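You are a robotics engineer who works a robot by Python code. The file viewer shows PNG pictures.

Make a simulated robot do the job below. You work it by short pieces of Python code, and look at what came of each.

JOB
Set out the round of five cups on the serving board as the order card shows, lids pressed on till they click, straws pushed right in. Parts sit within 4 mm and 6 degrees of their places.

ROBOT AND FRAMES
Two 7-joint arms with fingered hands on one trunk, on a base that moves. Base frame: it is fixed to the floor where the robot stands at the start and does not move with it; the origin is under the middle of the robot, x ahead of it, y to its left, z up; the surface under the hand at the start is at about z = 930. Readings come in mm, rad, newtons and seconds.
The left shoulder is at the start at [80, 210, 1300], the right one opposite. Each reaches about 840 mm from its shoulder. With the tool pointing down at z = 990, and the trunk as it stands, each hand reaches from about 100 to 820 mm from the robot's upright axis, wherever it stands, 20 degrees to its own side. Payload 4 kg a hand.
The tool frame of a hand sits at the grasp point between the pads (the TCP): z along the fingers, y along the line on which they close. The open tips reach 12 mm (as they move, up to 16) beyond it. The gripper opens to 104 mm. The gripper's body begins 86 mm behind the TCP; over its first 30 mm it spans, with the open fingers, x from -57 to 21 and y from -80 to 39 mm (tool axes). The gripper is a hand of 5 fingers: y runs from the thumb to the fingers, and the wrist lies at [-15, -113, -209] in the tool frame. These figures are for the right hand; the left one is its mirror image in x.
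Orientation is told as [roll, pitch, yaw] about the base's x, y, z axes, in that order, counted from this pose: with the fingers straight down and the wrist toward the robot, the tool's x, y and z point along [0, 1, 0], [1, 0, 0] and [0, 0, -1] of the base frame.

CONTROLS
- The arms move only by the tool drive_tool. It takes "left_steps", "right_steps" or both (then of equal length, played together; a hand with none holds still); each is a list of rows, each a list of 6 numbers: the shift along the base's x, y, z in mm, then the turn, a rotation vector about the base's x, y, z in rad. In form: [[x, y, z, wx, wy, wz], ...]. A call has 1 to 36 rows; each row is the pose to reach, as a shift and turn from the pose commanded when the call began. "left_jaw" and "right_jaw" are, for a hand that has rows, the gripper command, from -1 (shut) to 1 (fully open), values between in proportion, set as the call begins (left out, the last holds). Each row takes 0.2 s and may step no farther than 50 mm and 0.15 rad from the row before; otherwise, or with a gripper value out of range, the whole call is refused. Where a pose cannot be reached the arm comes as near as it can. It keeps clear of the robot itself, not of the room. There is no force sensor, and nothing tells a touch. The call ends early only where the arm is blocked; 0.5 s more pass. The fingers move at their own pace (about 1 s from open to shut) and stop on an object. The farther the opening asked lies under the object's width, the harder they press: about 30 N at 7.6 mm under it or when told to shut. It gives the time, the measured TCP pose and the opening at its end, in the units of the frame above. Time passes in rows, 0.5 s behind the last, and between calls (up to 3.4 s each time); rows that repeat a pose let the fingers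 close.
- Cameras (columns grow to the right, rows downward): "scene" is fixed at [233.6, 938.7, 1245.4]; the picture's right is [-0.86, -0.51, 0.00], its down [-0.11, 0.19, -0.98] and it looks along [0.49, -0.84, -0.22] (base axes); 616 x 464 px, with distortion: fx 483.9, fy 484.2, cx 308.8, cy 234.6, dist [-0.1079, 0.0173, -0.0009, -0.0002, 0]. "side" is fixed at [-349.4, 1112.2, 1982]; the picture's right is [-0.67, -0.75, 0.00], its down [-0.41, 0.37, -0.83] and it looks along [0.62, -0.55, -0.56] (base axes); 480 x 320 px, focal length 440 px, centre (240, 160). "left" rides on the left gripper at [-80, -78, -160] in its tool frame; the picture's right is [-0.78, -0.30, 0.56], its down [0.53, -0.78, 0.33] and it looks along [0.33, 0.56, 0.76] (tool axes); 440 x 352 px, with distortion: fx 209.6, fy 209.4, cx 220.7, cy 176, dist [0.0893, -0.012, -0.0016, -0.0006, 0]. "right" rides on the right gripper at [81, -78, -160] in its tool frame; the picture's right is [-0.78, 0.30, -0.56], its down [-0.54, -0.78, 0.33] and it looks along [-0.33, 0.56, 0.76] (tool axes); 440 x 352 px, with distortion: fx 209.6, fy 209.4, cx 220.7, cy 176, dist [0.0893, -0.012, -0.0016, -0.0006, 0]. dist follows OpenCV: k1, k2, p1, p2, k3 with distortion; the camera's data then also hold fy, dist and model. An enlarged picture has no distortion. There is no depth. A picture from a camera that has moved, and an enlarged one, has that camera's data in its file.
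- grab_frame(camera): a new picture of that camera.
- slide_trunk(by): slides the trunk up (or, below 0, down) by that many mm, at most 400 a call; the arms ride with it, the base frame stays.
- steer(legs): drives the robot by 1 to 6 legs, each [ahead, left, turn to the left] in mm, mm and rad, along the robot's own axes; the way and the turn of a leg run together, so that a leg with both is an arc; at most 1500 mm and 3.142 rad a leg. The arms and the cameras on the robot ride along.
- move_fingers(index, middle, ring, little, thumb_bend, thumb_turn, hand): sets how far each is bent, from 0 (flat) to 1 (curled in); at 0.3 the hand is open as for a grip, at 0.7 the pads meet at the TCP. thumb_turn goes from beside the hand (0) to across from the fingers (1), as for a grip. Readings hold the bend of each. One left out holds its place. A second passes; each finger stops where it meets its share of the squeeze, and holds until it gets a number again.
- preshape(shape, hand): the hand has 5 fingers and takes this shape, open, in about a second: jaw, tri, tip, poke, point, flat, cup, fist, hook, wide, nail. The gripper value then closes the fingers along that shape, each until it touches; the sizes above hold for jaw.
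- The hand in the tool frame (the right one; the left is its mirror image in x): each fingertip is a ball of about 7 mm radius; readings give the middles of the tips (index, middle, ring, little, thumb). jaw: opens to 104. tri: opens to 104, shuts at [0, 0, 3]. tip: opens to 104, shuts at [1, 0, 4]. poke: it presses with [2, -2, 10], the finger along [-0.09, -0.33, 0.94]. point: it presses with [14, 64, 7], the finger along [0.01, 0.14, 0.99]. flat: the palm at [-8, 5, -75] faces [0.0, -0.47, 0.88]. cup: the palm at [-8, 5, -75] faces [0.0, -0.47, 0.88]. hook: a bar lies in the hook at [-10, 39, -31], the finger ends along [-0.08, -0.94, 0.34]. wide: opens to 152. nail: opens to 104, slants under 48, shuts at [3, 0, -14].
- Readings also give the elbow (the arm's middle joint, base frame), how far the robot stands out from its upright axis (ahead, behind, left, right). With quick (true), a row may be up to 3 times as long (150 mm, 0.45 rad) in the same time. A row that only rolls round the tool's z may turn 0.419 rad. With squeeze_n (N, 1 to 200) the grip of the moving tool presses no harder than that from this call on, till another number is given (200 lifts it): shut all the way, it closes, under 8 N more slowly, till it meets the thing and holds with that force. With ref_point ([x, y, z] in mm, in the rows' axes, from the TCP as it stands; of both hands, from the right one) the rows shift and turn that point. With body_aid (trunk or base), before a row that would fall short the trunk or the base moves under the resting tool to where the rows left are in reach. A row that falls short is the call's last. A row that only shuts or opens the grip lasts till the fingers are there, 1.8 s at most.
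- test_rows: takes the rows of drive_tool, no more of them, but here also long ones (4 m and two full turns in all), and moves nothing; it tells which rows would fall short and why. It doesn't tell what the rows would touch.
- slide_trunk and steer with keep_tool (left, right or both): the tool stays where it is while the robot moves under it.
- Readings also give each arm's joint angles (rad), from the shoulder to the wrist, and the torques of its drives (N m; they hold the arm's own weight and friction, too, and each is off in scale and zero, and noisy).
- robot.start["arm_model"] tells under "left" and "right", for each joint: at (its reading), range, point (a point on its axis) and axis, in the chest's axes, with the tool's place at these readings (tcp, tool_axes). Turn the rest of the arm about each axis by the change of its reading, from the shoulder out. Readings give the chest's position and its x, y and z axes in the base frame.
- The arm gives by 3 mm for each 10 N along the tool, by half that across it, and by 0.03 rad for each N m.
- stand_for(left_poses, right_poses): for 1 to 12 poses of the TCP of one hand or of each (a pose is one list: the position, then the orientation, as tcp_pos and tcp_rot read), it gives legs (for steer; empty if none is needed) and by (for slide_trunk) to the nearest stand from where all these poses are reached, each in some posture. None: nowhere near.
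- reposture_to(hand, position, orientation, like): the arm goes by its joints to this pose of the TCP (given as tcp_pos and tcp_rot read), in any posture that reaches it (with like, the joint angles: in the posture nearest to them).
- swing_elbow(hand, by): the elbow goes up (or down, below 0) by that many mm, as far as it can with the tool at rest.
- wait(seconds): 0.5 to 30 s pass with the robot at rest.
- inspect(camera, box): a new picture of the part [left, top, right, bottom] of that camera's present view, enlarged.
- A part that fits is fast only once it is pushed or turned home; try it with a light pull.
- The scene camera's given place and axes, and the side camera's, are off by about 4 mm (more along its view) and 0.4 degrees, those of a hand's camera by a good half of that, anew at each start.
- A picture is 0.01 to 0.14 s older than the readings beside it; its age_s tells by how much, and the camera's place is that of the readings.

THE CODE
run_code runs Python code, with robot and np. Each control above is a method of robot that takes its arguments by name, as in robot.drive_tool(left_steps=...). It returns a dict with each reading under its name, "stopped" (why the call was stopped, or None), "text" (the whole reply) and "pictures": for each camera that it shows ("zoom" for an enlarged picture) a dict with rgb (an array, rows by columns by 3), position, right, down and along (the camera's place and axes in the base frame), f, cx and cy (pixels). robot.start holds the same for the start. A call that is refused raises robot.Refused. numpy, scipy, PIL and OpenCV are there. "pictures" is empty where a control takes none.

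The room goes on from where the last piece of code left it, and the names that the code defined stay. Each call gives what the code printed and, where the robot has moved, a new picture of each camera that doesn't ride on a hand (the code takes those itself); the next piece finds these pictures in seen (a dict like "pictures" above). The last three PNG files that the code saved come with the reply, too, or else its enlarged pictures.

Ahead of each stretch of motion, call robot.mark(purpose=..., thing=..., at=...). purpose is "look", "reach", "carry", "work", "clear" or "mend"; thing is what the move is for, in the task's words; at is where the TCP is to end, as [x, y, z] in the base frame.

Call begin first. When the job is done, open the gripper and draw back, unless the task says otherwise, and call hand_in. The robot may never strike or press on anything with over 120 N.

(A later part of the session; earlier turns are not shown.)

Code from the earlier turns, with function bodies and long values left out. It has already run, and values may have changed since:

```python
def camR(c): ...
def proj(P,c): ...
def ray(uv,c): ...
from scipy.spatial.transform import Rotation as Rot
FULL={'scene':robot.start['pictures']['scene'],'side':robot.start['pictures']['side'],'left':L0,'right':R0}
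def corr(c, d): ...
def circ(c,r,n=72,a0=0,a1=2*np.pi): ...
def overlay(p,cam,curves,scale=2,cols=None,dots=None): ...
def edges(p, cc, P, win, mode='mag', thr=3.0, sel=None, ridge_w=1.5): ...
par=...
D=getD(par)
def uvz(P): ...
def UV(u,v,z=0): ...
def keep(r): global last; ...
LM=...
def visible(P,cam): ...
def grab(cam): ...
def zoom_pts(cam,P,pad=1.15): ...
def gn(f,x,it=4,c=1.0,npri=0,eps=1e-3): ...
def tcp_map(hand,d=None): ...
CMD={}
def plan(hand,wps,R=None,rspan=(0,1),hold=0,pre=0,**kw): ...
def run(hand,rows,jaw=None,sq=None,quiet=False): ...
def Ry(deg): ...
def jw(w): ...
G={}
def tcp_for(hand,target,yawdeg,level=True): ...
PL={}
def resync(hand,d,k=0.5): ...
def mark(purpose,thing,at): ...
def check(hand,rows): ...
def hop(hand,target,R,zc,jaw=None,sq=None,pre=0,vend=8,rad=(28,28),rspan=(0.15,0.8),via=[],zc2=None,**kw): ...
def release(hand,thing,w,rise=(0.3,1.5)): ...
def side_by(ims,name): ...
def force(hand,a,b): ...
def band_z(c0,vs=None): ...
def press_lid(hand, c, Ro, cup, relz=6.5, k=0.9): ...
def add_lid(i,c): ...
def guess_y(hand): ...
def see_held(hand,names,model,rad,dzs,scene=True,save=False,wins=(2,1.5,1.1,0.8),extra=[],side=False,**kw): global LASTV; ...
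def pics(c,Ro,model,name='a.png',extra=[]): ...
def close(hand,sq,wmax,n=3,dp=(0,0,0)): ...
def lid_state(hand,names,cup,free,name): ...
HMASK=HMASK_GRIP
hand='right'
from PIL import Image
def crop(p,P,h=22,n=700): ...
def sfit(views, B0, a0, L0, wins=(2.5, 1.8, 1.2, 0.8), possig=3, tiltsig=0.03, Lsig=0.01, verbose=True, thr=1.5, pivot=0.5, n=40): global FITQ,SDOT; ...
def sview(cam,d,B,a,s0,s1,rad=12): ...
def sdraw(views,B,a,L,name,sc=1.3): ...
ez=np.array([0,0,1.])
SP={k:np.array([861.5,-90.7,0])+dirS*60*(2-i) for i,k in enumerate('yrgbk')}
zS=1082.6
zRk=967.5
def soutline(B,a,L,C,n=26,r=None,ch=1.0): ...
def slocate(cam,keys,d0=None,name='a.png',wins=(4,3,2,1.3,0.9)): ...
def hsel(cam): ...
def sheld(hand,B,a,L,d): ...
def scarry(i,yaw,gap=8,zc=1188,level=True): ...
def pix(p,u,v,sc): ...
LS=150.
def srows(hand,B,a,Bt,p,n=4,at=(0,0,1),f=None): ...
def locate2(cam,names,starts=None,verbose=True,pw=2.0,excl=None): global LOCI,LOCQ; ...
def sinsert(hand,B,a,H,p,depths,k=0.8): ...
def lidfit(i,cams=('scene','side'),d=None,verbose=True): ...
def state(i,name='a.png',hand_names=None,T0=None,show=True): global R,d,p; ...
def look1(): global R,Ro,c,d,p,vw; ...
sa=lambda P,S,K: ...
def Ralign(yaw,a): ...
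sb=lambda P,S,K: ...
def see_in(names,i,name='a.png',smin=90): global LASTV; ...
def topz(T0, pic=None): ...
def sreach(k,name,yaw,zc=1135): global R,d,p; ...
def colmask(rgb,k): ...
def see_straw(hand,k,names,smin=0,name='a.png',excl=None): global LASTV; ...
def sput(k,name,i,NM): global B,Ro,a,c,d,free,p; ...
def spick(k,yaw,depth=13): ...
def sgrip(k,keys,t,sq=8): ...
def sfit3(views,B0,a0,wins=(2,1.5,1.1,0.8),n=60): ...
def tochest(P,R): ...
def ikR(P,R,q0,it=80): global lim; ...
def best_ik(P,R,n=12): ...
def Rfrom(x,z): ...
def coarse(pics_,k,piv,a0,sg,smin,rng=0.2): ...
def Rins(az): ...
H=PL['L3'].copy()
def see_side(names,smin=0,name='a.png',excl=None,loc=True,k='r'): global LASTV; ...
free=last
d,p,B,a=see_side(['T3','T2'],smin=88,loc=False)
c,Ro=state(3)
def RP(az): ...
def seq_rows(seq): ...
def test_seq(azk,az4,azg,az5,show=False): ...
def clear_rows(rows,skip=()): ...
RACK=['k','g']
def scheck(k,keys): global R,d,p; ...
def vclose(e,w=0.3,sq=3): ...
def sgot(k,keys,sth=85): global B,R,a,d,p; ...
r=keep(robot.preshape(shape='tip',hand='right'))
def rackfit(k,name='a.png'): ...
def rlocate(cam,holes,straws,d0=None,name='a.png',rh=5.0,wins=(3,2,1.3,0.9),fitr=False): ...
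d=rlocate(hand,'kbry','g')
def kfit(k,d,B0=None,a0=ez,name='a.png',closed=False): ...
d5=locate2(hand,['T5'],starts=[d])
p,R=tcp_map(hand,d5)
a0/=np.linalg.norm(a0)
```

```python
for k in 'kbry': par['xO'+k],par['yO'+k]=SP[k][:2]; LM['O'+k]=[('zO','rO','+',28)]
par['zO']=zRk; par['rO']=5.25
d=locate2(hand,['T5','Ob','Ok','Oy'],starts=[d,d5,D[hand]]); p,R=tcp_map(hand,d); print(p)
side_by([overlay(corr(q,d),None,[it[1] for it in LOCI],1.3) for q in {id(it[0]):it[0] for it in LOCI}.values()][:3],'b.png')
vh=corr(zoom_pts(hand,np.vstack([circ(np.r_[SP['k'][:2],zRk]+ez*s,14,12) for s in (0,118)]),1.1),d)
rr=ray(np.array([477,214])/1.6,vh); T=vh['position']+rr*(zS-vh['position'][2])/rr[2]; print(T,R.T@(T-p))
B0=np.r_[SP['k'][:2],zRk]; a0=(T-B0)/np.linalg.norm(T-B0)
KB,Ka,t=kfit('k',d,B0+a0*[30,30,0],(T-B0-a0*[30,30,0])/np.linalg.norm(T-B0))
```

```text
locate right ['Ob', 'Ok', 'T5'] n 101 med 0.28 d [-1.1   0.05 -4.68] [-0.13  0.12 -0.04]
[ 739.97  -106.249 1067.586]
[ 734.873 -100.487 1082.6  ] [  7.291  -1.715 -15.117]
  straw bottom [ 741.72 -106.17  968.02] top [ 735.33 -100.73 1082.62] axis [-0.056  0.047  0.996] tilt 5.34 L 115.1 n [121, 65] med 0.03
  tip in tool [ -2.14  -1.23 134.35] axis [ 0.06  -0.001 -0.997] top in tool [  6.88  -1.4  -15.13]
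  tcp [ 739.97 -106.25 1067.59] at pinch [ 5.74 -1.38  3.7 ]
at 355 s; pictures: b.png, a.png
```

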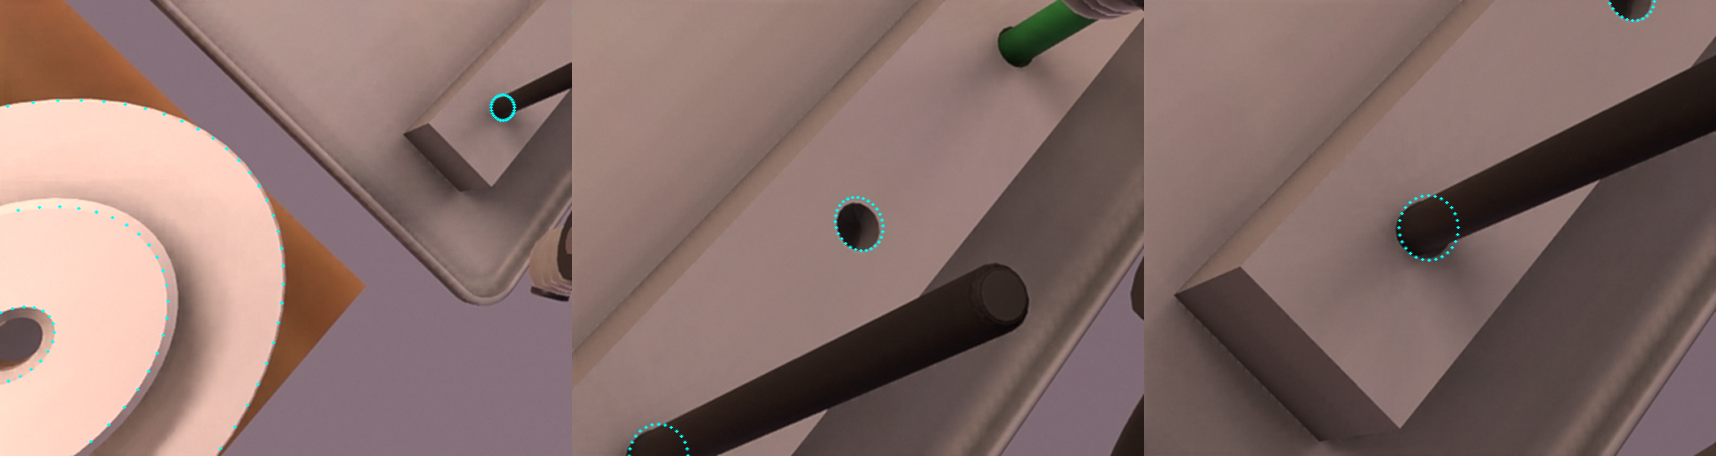

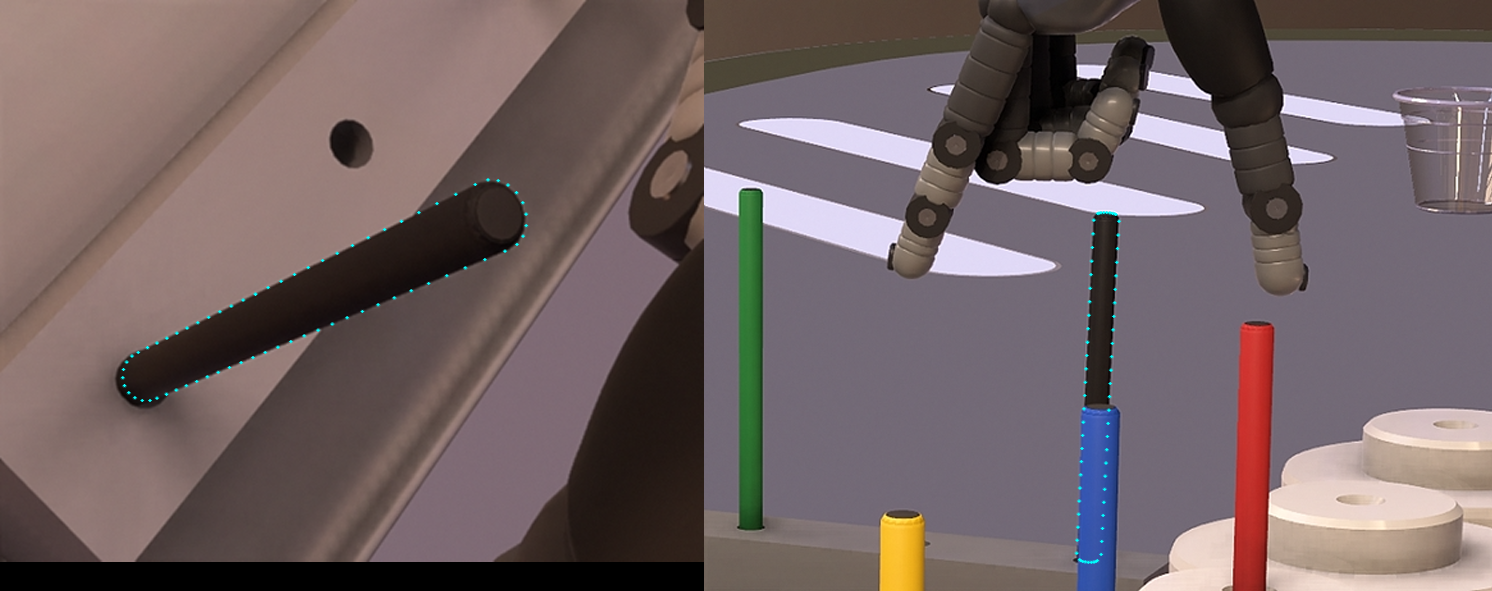

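```python
def hlocate(holes,d0,name='b.png',straws=''):
    grab(hand); items=[]; cc0=corr(FULL[hand],d0)
    for k in holes:
        P=circ(np.r_[SP[k][:2],zRk],4.8,32); uv=proj(P,cc0)
        if not np.all((uv>3)&(uv<[437,349])): continue
        q=zoom_pts(hand,P,2); sel=np.ones(32,bool)
        if k in straws:
            rad=P-P.mean(0); away=P.mean(0)-cc0['position']; away[2]=0; away/=np.linalg.norm(away)
            sel=(rad@away/4.8<-0.45)
        items.append((q,P,sel,k))
    sg=np.array([2,2,2,.0006,.0006,.0006]); x=np.zeros(7); dn=np.r_[d0[:3],np.radians([-0.085,0.035,-0.045])]
    def pts(P,x): m=P.mean(0); return m+(P-m)*(1+x[6]*0.03)
    for w in (2,1.3,0.9,0.7):
        ms=[]
        for q,P,sel,k in items:
            cc=corr(q,dn+x[:6]*sg); ppm=q['f']/((P.mean(0)-cc['position'])@camR(cc)[2]); i,M,N=edges(q,cc,pts(P,x),max(w*ppm,1.5),'+',2.0,sel)
            if len(i)>3: ms.append((q,P,i,M,N,ppm))
        f=lambda x: np.concatenate([x*1.0]+[np.sum((proj(pts(P,x)[i],corr(q,dn+x[:6]*sg))-M)*N,1)/ppm/0.2 for q,P,i,M,N,ppm in ms])
        x,r=gn(f,x,3,max(1,w*1.5),7)
    d=dn+x[:6]*sg; print('  hlocate n',[len(m[2]) for m in ms],'med %.2f'%(np.median(np.abs(r[7:]))*0.2),'d',d[:3].round(2),np.degrees(d[3:]).round(2),'r %.2f'%(4.8*(1+x[6]*.03)))
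    if name: side_by([crop(dict(corr(q,d),rgb=overlay(corr(q,d),None,[pts(P,x)[sel]],1)),P.mean(0),14,330) for q,P,sel,k in items],name)
    return d
d=hlocate('kbgy',d,straws='kg'); p,R=tcp_map(hand,d); print(p)
KB,Ka,t=kfit('k',d,KB,Ka/np.linalg.norm(Ka))
```

```text
hlocate n [11, 32, 12, 32] med 0.11 d [-0.27  0.03 -4.22] [-0.01 -0.03 -0.17] r 4.67
[ 740.763 -106.171 1067.569]
  straw bottom [ 741.36 -105.68  968.04] top [ 735.45 -100.5  1082.87] axis [-0.051  0.045  0.998] tilt 3.91 L 115.1 n [121, 65] med 0.06
  tip in tool [ -1.32  -2.13 134.35] axis [ 0.058  0.001 -0.998] top in tool [  7.32  -1.92 -15.4 ]
  tcp [ 740.76 -106.17 1067.57] at pinch [ 6.22 -1.95  3.7 ]
at 359 s; pictures: b.png, a.png
```

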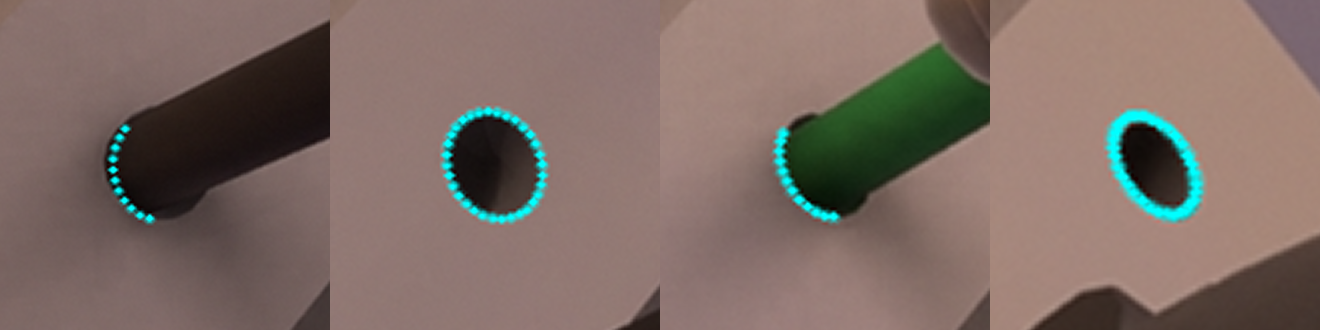

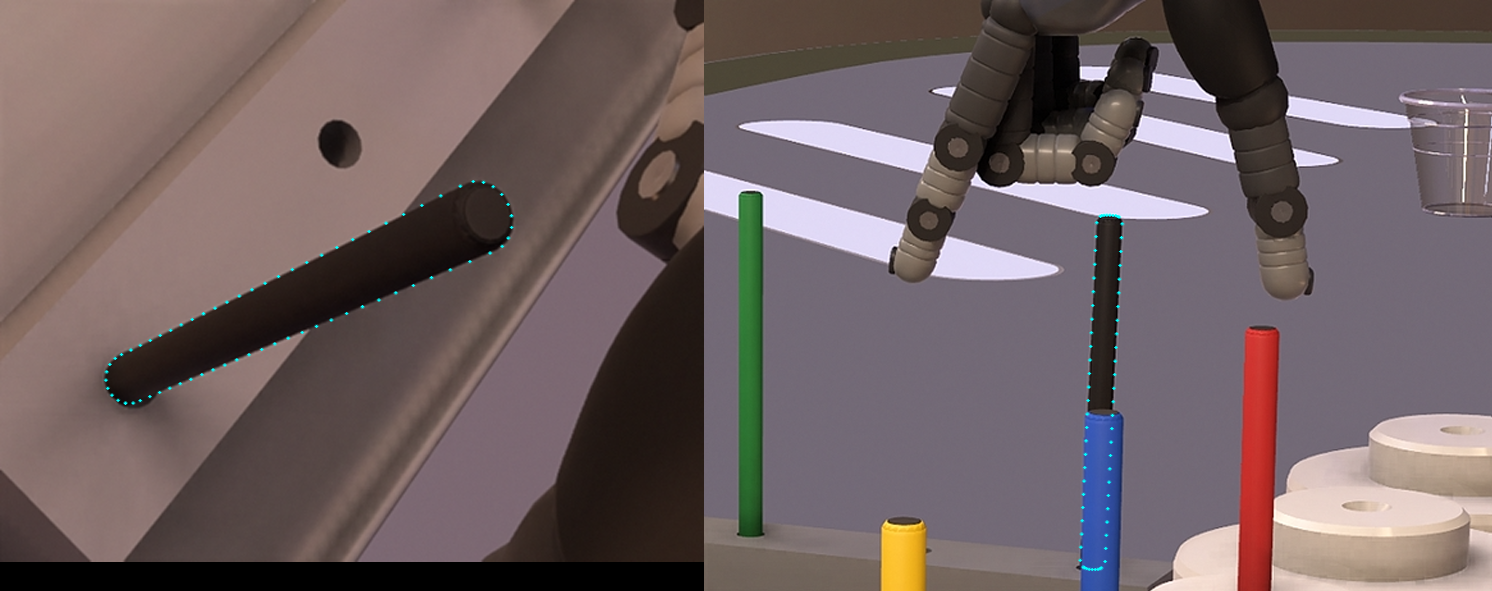

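```python
AX=np.array([0.005,0.045,-1.]); AX/=np.linalg.norm(AX); GS=np.array([0.4,-0.5,3.7])
resync(hand,d)
Ka=Ka/np.linalg.norm(Ka); Pg=KB+Ka*(115.1-17.5); rv=np.cross(R@AX,Ka); Rn=Rot.from_rotvec(rv).as_matrix()@R; dp=Pg-Rn@GS-p; print(dp,rv)
run(hand,[[float(q) for q in np.r_[dp,rv]*f] for f in (0.3,0.75,1,1)],jaw=jw(20)); print(last['right_fingertips'])
d=hlocate('kbgy',d,straws='kg'); p,R=tcp_map(hand,d)
KB,Ka,t=kfit('k',d,KB,Ka)
```

```text
map tcp [ 740.76 -106.17 1067.57] rpy deg [-0.29 -1.63 25.48] off cmd [ 0.27  1.04 -0.49] [-0.3  -0.05  0.06]
[-4.125  4.814  1.59 ] [-0.029 -0.062  0.001]
t 362.7 rows 4 stop None tcp [738.1, -100.0, 1070.5] err [1.6   1.878 1.096] rot [-0.051, -0.07, 0.448] w 27.6 elbow uvz [ 229.  330. 1139.]
[[-0.4, 19.8, 3.9], [-9.1, -3.9, -47.0], [-24.8, -7.3, -56.6], [-37.4, -8.1, -61.2], [-0.3, -22.1, 3.2]]
  hlocate n [11, 32, 11, 32] med 0.08 d [ 0.36  0.35 -4.42] [-0.01 -0.03 -0.15] r 4.66
  straw bottom [ 741.54 -105.9   967.91] top [ 735.6  -100.9  1082.75] axis [-0.052  0.043  0.998] tilt 3.87 L 115.1 n [121, 65] med 0.06
  tip in tool [ -1.36  -6.94 137.04] axis [ 0.012  0.043 -0.999] top in tool [  0.49  -0.49 -12.81]
  tcp [ 737.34 -101.3  1070.05] at pinch [ 0.28 -1.2   3.7 ]
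at 363 s; pictures: scene, side, b.png, a.png
```

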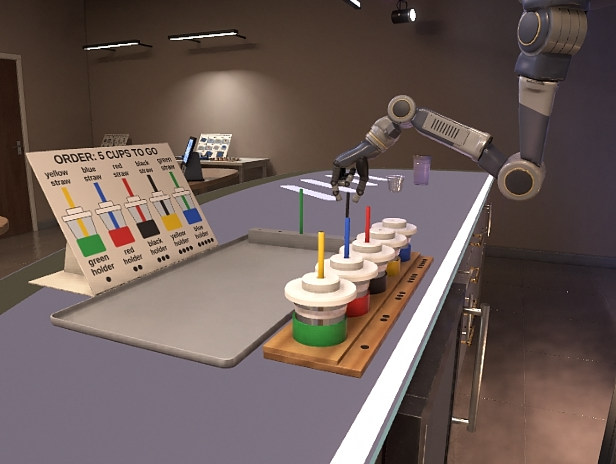

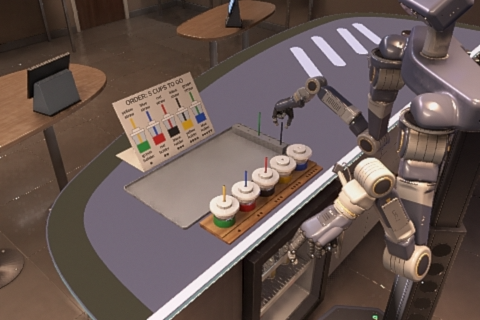

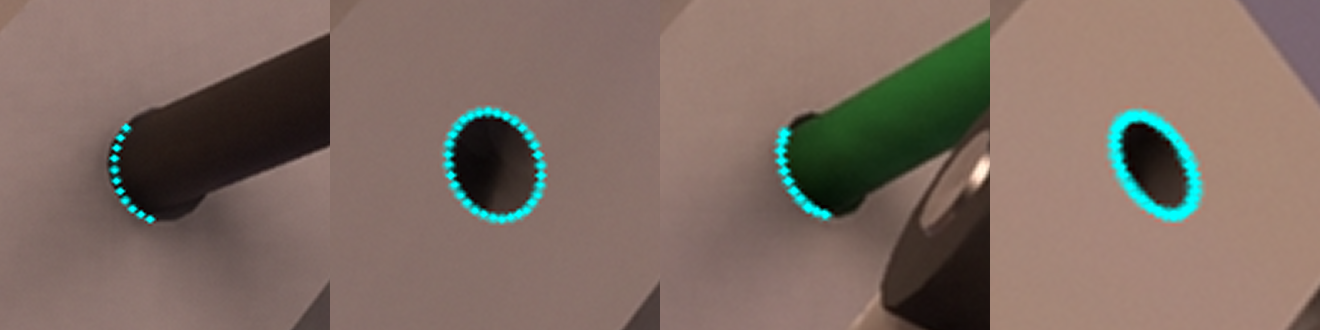

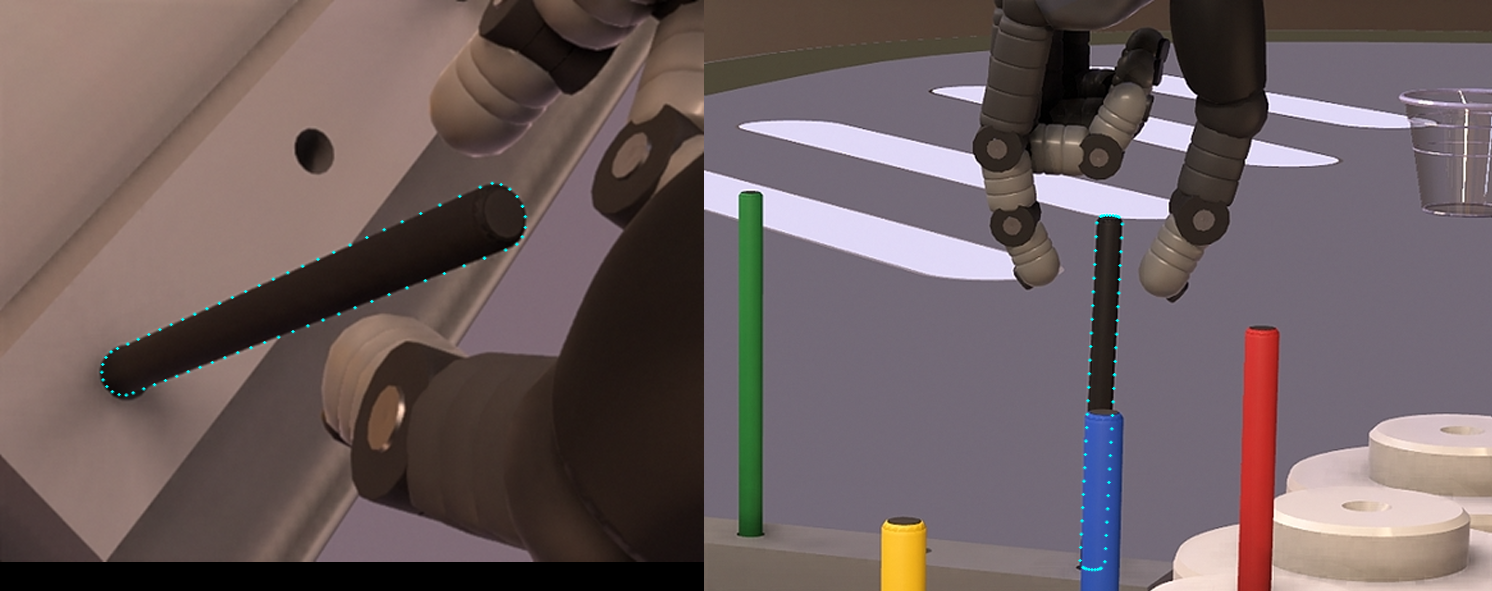

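```python
def scarry(i,yaw,axis,gap=7,zc=1188):
    tgt=np.r_[PL[f'L{i}'][:2],PL[f'L{i}'][2]+gap]; pt,Rt=tcp_for(hand,tgt,yaw); p0=CMD[hand][0]; u0,v0,_=uvz(p0)
    wps=[p0+axis*80,UV(u0-50,v0-22,zc),np.r_[pt[:2],zc],pt]
    rows=plan(hand,wps,Rt,rspan=(0.2,0.88),rad=[26,45,14],vend=6,acc=10); return pt,Rt,rows
def pinch_x(): return float((G[hand][0]+G[hand][1]*(3.7-G[hand][0][2])/G[hand][1][2])[0])
def deliver(k,name,i,yaw,NM):
    global d,p,B,a,H
    pt,Rt,rows=scarry(i,yaw,Ka/np.linalg.norm(Ka)); H=PL[f'L{i}'].copy()
    mark('carry',name,pt); run(hand,rows); RACK.remove(k); print(last['right_fingertips'])
    d,p,B,a=see_straw(hand,k,NM); print('tip-hole',B-H,'pinch x %.2f'%pinch_x()); assert FITQ<0.2
    if np.linalg.norm((B-H)[:2])>2.6 or B[2]-H[2]<3:
        resync(hand,d); run(hand,srows(hand,B,a,H+[0,0,4.5],p,2))
        d,p,B,a=see_straw(hand,k,NM); print('tip-hole',B-H,'pinch x %.2f'%pinch_x()); assert FITQ<0.2 and np.linalg.norm((B-H)[:2])<2.8
def feed(k,name,i,NM):
    global d,p,B,a,free
    free=last; g0=G[hand][0].copy(); h=B[2]-H[2]
    rows=sinsert(hand,B,a,H,p,[z for z in (-5,-2.5,0,3,9,17) if z>-h+0.3])
    mark('work',name,CMD[hand][0]+[0,0,-(h+85)]); run(hand,rows)
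    d,p,B,a=see_straw(hand,k,NM,smin=21,excl=f'T{i}',name='b.png'); print('tip-hole',B-H,'pinch x %.2f'%pinch_x(),force(hand,free,last))
    assert B[2]-H[2]<-12 and abs(G[hand][0][2]-g0[2])<2
def home(i,NM):
    global d,p,B,a,c,Ro
    h=H[2]-B[2]; r0=np.array(srows(hand,B,a,np.r_[H[:2],B[2]],p,1)[0])*0.7; r0[2]=0
    rows=[[float(q) for q in r0*f+[0,0,-(z-h),0,0,0]] for f,z in zip((.4,.8,1,1,1,1,1,1),(25,37,51,64,75,82,85.5,87))]
    run(hand,rows); print(last['right_fingertips'],force(hand,free,last))
    d,p,B,a=see_in(NM,i); c,Ro=state(i); print('at lid',B+a*85-c,'pinch x %.2f'%pinch_x())
NM=['D3','D4','D5','T3','T4','T5']
pt,Rt,rows=scarry(4,20,Ka/np.linalg.norm(Ka)); check(hand,rows); print(np.array([uvz(CMD[hand][0]+r_[:3]) for r_ in rows]).round(),clear_rows(rows,skip=('k',)))
r=close(hand,3,9,n=3)
d=hlocate('kbgy',d,straws='kg',name=None); KB,Ka,t=kfit('k',d,KB,Ka/np.linalg.norm(Ka),name='c.png',closed=True); resync(hand,d)
tp=np.array(last['right_fingertips']); assert abs(t[0]-0.6)<0.9 and tp[0,1]-tp[4,1]<21.8
deliver('k','black straw',4,20,NM); feed('k','black straw',4,NM); home(4,NM)
```

```text
[[ 196.  717. 1075.]
 [ 195.  716. 1090.]
 [ 194.  715. 1113.]
 [ 188.  712. 1146.]
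 [ 163.  701. 1174.]
 [ 131.  680. 1186.]
 [ 104.  656. 1188.]
 [  81.  635. 1188.]
 [  62.  618. 1188.]
 [  47.  605. 1188.]
 [  37.  595. 1187.]
 [  32.  590. 1182.]
 [  32.  590. 1178.]] [('g', (np.float64(71.0), (-9, 48, -35))), ('lid5', (np.float64(76.3), (0, -22, 3))), ('knob5', (np.float64(91.1), (0, -40, -30))), ('S3', (np.float64(110.9), (9, 22, 4)))]
t 364.5 rows 3 stop None tcp [737.9, -99.9, 1070.5] err [1.4   1.978 1.096] rot [-0.051, -0.07, 0.448] w 4.7 elbow uvz [ 229.  330. 1139.]
  tips [[1.5, 6.6, 4.6], [-8.9, -4.8, -52.2], [-24.1, -6.8, -58.9], [-36.7, -8.5, -66.0], [-0.2, -12.7, 3.0]]
  hlocate n [11, 32, 11, 32] med 0.07 d [ 0.2   0.4  -4.41] [-0.01 -0.03 -0.15] r 4.65
  straw bottom [ 741.37 -105.78  968.25] top [ 735.61 -101.25 1083.12] axis [-0.05   0.039  0.998] tilt 3.65 L 115.1 n [71, 41] med 0.07
  tip in tool [ -1.12  -6.97 136.64] axis [ 0.008  0.043 -0.999] top in tool [  0.08  -0.6  -13.22]
  tcp [ 737.31 -101.25 1070.  ] at pinch [-0.05 -1.32  3.7 ]
  map tcp [ 737.31 -101.25 1070.  ] rpy deg [-2.82 -4.04 25.76] off cmd [0.81 0.63 0.59] [0.26 0.26 0.11]
t 367.6 rows 13 stop None tcp [591.3, 46.2, 1179.1] err [1.919 1.321 1.468] rot [0.004, -0.044, 0.475] w 5.0 elbow uvz [ 219.  356. 1141.]
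[[1.5, 6.6, 4.6], [-9.7, -3.8, -53.0], [-25.0, -6.5, -59.9], [-36.4, -7.4, -65.7], [-0.2, -12.7, 3.0]]
  locate right ['D3', 'D4', 'D5', 'T3', 'T4', 'T5'] n 562 med 0.05 d [-0.68  0.9  -6.08] [-0.03  0.04  0.  ]
  coarse [0.022 0.036 0.999] score 7.84 of 9
  straw bottom [ 586.63   42.9  1040.84] top [ 588.73   44.72 1190.81] axis [0.014 0.012 1.   ] tilt 1.06 L 150.0 n [56, 69, 61] med 0.11
  tip in tool [ -1.8   -9.41 136.76] axis [ 0.01   0.063 -0.998] top in tool [ -0.35  -0.01 -12.94]
tip-hole [-1.732 -1.421  7.026] pinch x -0.51
t 369.8 rows 6 stop None tcp [589.9, 44.4, 1154.4] err [1.054 0.045 0.754] rot [0.004, -0.057, 0.475] w 5.0 elbow uvz [ 188.  301. 1131.]
  locate right ['D3', 'D4', 'D5', 'T3', 'T4', 'T5'] n 519 med 0.05 d [-2.27  0.27 -5.96] [-0.03  0.14  0.08]
  coarse [0.007 0.006 1.   ] score 7.92 of 9
  straw bottom [ 587.9    44.25 1020.39] top [ 587.92   41.09 1170.36] axis [ 0.    -0.021  1.   ] tilt 1.21 L 150.0 n [39, 52, 50] med 0.09
  tip in tool [  1.3   -7.84 133.14] axis [-0.013  0.052 -0.999] top in tool [ -0.62  -0.11 -16.65]
tip-hole [ -0.457  -0.075 -13.422] pinch x -0.36 [-3.5  1.2  0.6]
Traceback (most recent call last):
  File "code152", line 32, in <module>
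    deliver('k','black straw',4,20,NM); feed('k','black straw',4,NM); home(4,NM)
                                        ~~~~^^^^^^^^^^^^^^^^^^^^^^^^
  File "code152", line 20, in feed
    assert B[2]-H[2]<-12 and abs(G[hand][0][2]-g0[2])<2
           ^^^^^^^^^^^^^^^^^^^^^^^^^^^^^^^^^^^^^^^^^^^^
AssertionError
at 370 s; pictures: scene, side, c.png, a.png, b.png
```

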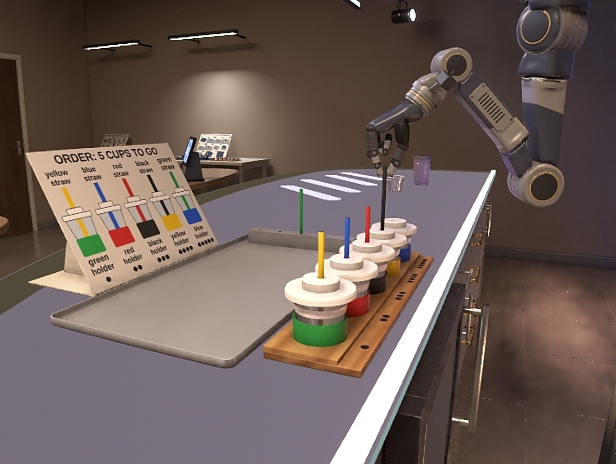

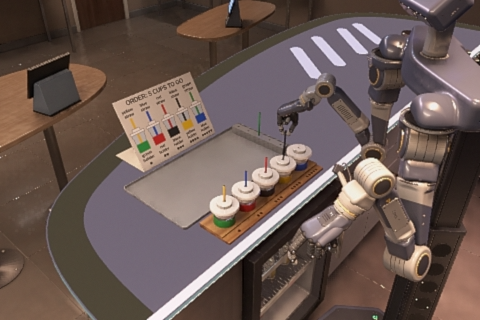

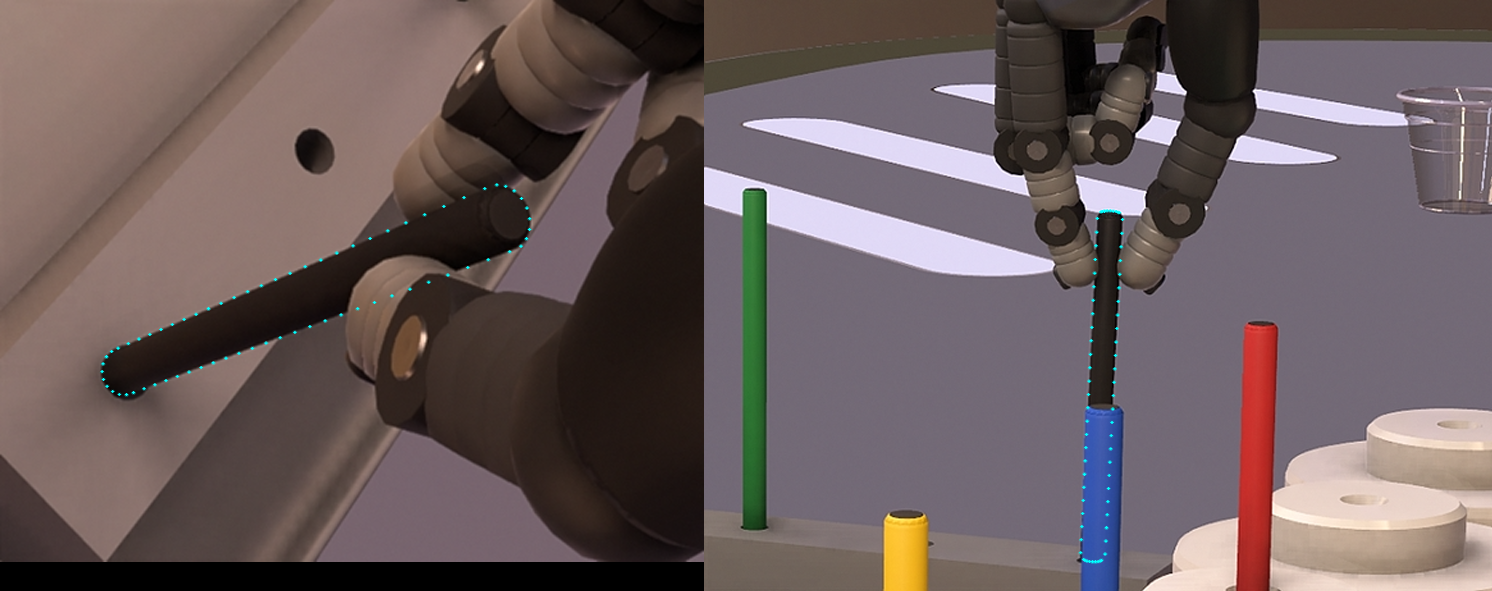

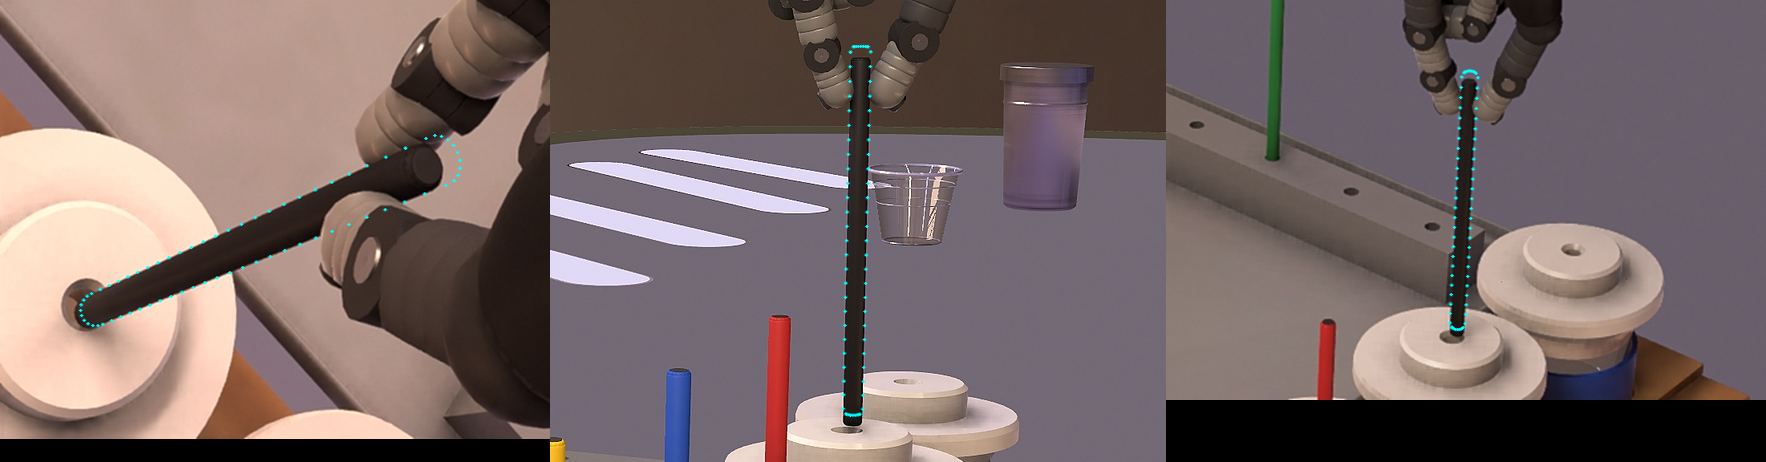

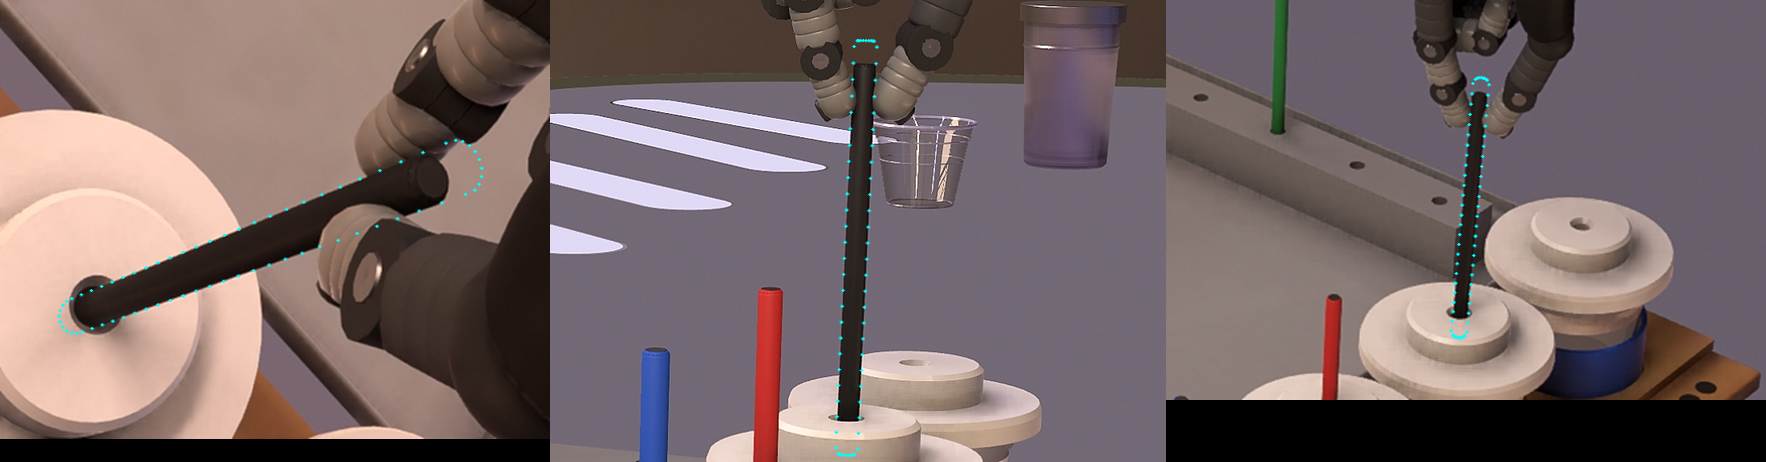

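```python
G[hand]=(G[hand][0]-G[hand][1]*8.0,G[hand][1])
d,p,B,a=see_straw(hand,'k',NM,smin=26,excl='T4',name='b.png'); print('tip-hole',B-H,'pinch x %.2f'%pinch_x())
```

```text
locate right ['D3', 'D4', 'D5', 'T3', 'T4', 'T5'] n 520 med 0.05 d [-2.25  0.27 -5.95] [-0.03  0.14  0.08]
  coarse [0.009 0.008 1.   ] score 7.91 of 9
  straw bottom [ 587.91   44.35 1012.42] top [ 587.81   41.4  1162.39] axis [-0.001 -0.02   1.   ] tilt 1.13 L 150.0 n [45, 61, 59] med 0.08
  tip in tool [  1.35  -8.28 141.09] axis [-0.011  0.051 -0.999] top in tool [-0.33 -0.55 -8.7 ]
tip-hole [ -0.452   0.032 -21.396] pinch x -0.19
at 370 s; pictures: b.png
```

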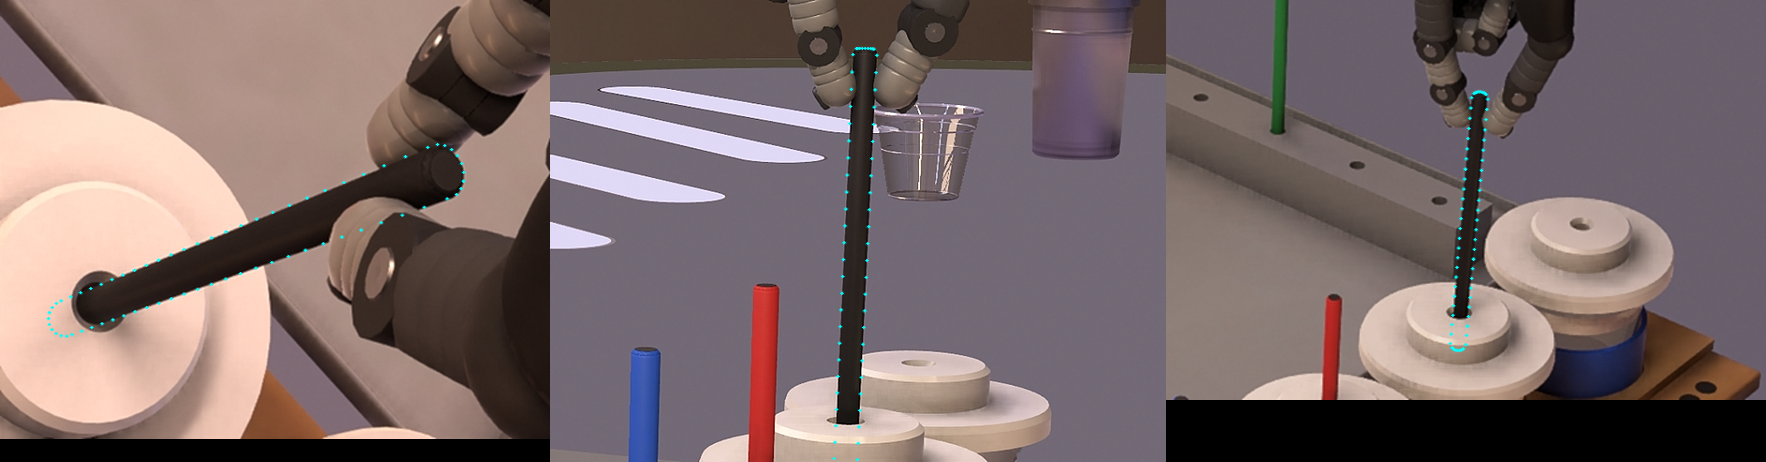

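```python
h=H[2]-B[2]; r0=np.array(srows(hand,B,a,np.r_[H[:2],B[2]],p,1)[0])*0.9; r0[2]=0
rows=[[float(q) for q in r0*f+[0,0,-(z-h),0,0,0]] for f,z in zip((.5,.9,1,1,1,1,1,1),(28,39,52,65,76,82.5,86,87.5))]
run(hand,rows); print(last['right_fingertips'],force(hand,free,last))
G[hand]=(G[hand][0]+G[hand][1]*1.0,G[hand][1])
d,p,B,a=see_in(NM,4); c,Ro=state(4); print('at lid',B+a*85-c,'pinch x %.2f'%pinch_x())
```

```text
t 371.8 rows 8 stop None tcp [589.6, 48.1, 1087.9] err [0.266 1.265 0.358] rot [-0.007, -0.054, 0.475] w 5.1 elbow uvz [ 115.  218. 1144.]
[[1.4, 6.3, 4.4], [-9.7, -3.8, -53.0], [-25.0, -6.5, -59.9], [-36.4, -7.4, -65.7], [-0.2, -12.7, 3.0]] [-6.7  5.6  4.2]
  locate right ['D3', 'D4', 'D5', 'T3', 'T4', 'T5'] n 466 med 0.05 d [-1.26 -0.85 -6.25] [-0.    0.16 -0.03]
  straw bottom [588.16  43.22 948.86] top [ 588.51   44.67 1098.85] axis [0.002 0.01  1.   ] tilt 0.57 L 150.0 n [19, 41, 37] med 0.10
  tip in tool [ -2.08  -9.7  138.56] axis [ 0.003  0.063 -0.998] top in tool [ -1.63  -0.21 -11.14]
  lid 4 off [0.08 0.06 0.06] axis [-0.     0.001  1.   ] q 0.06
at lid [-0.085 -0.343 -0.025] pinch x -1.67
at 372 s; pictures: scene, side, a.png
```

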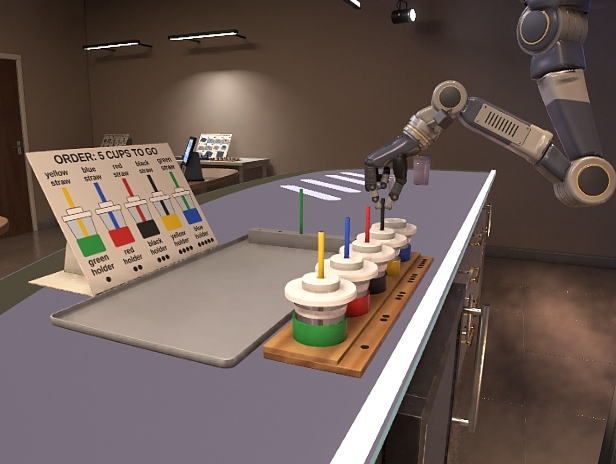

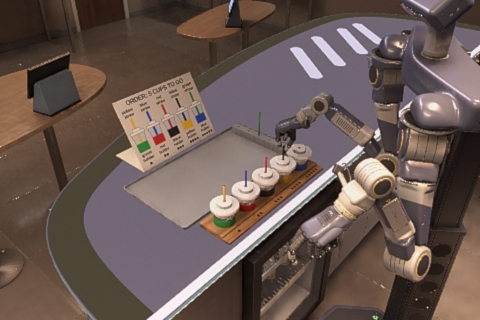

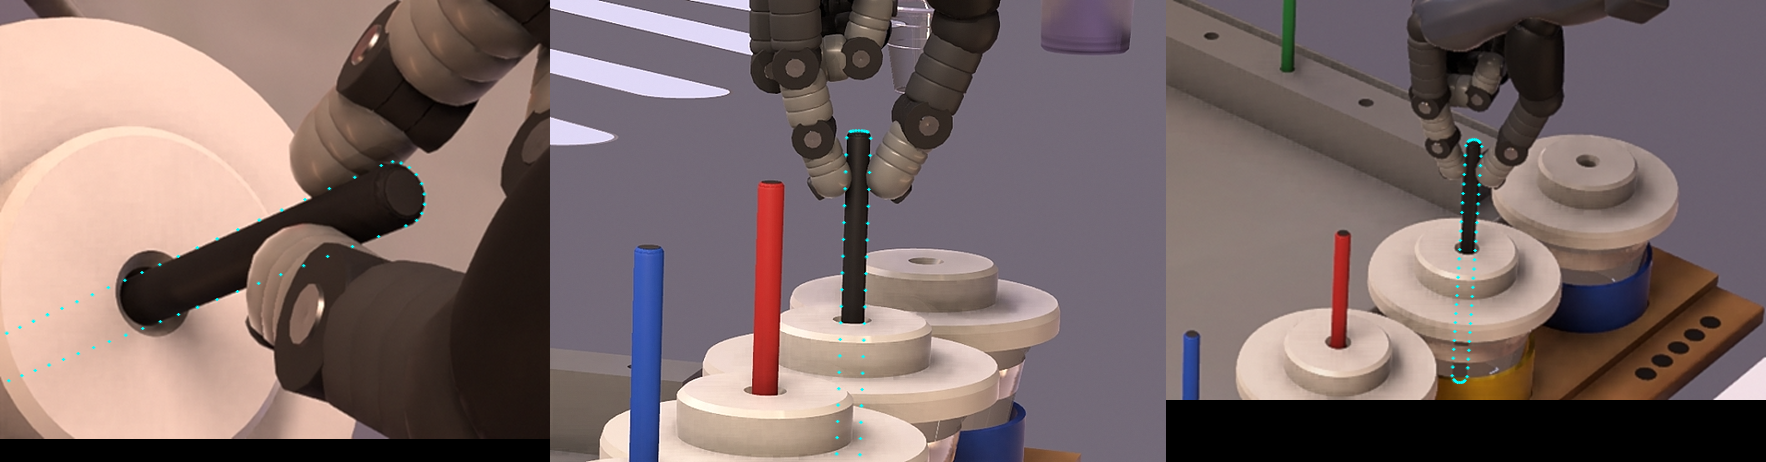

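```python
PL['S4']=(B.copy(),a.copy()); PL['L4']=c.copy(); add_lid(4,c); LM['T4']=[x for x in LM['T4'] if x[1]!='rLh']
release(hand,'black straw',24,rise=(0.8,2,9,22,38))
AX=np.array([0.005,0.055,-1.]); AX/=np.linalg.norm(AX); GS=np.array([0.45,-0.8,3.7])
pt,Rt=spick('g',12,14); pt=pt+[-1.0,0.6,-0.3]; mark('reach','green straw',pt)
hop(hand,pt,Rt,1138,jaw=jw(20),vend=6,rad=(25,25),rspan=(0.1,0.75)); print(last['right_fingertips'])
d=slocate(hand,'g',D[hand]+np.r_[-0.8,-0.3,-0.3,0,0,0],name=None); p,R=tcp_map(hand,d); print(p); KB,Ka,t=kfit('g',d,name='c.png')
d=hlocate('kbgr',d,straws='g'); p,R=tcp_map(hand,d); KB,Ka,t=kfit('g',d)
```

```text
t 378.1 rows 14 stop None tcp [860.0, -89.2, 1070.0] err [-1.218  1.144  1.464] rot [-0.001, -0.054, 0.336] w 17.7 elbow uvz [ 280.  434. 1192.]
[[0.8, 17.5, 5.4], [-8.3, -3.9, -46.9], [-24.6, -7.2, -55.6], [-37.1, -8.5, -61.4], [0.2, -16.7, 3.2]]
  slocate n 89 med 0.11 d [-1.2  -0.71 -5.26] [-0.09  0.03 -0.03]
[ 860.33   -90.566 1069.33 ]
  straw bottom [861.56 -90.79 967.82] top [ 861.3   -90.54 1082.92] axis [-0.002  0.002  1.   ] tilt 0.18 L 115.1 n [121, 83] med 0.07
  tip in tool [ -0.63  -6.54 136.26] axis [ 0.002  0.055 -0.999] top in tool [ -0.3    1.68 -13.51]
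  tcp [ 860.33  -90.57 1069.33] at pinch [-0.34  0.74  3.7 ]
  hlocate n [32, 11, 32] med 0.13 d [-1.02 -0.53 -4.67] [-0.04 -0.03 -0.14] r 4.68
  straw bottom [861.47 -90.69 967.87] top [ 861.27  -90.45 1082.97] axis [-0.002  0.002  1.   ] tilt 0.15 L 115.1 n [121, 83] med 0.09
  tip in tool [ -0.24  -6.9  135.76] axis [ 0.002  0.055 -0.999] top in tool [  0.03   1.34 -14.02]
  tcp [ 860.77  -90.68 1068.9 ] at pinch [-0.    0.36  3.7 ]
at 378 s; pictures: scene, side, c.png, b.png, a.png
```

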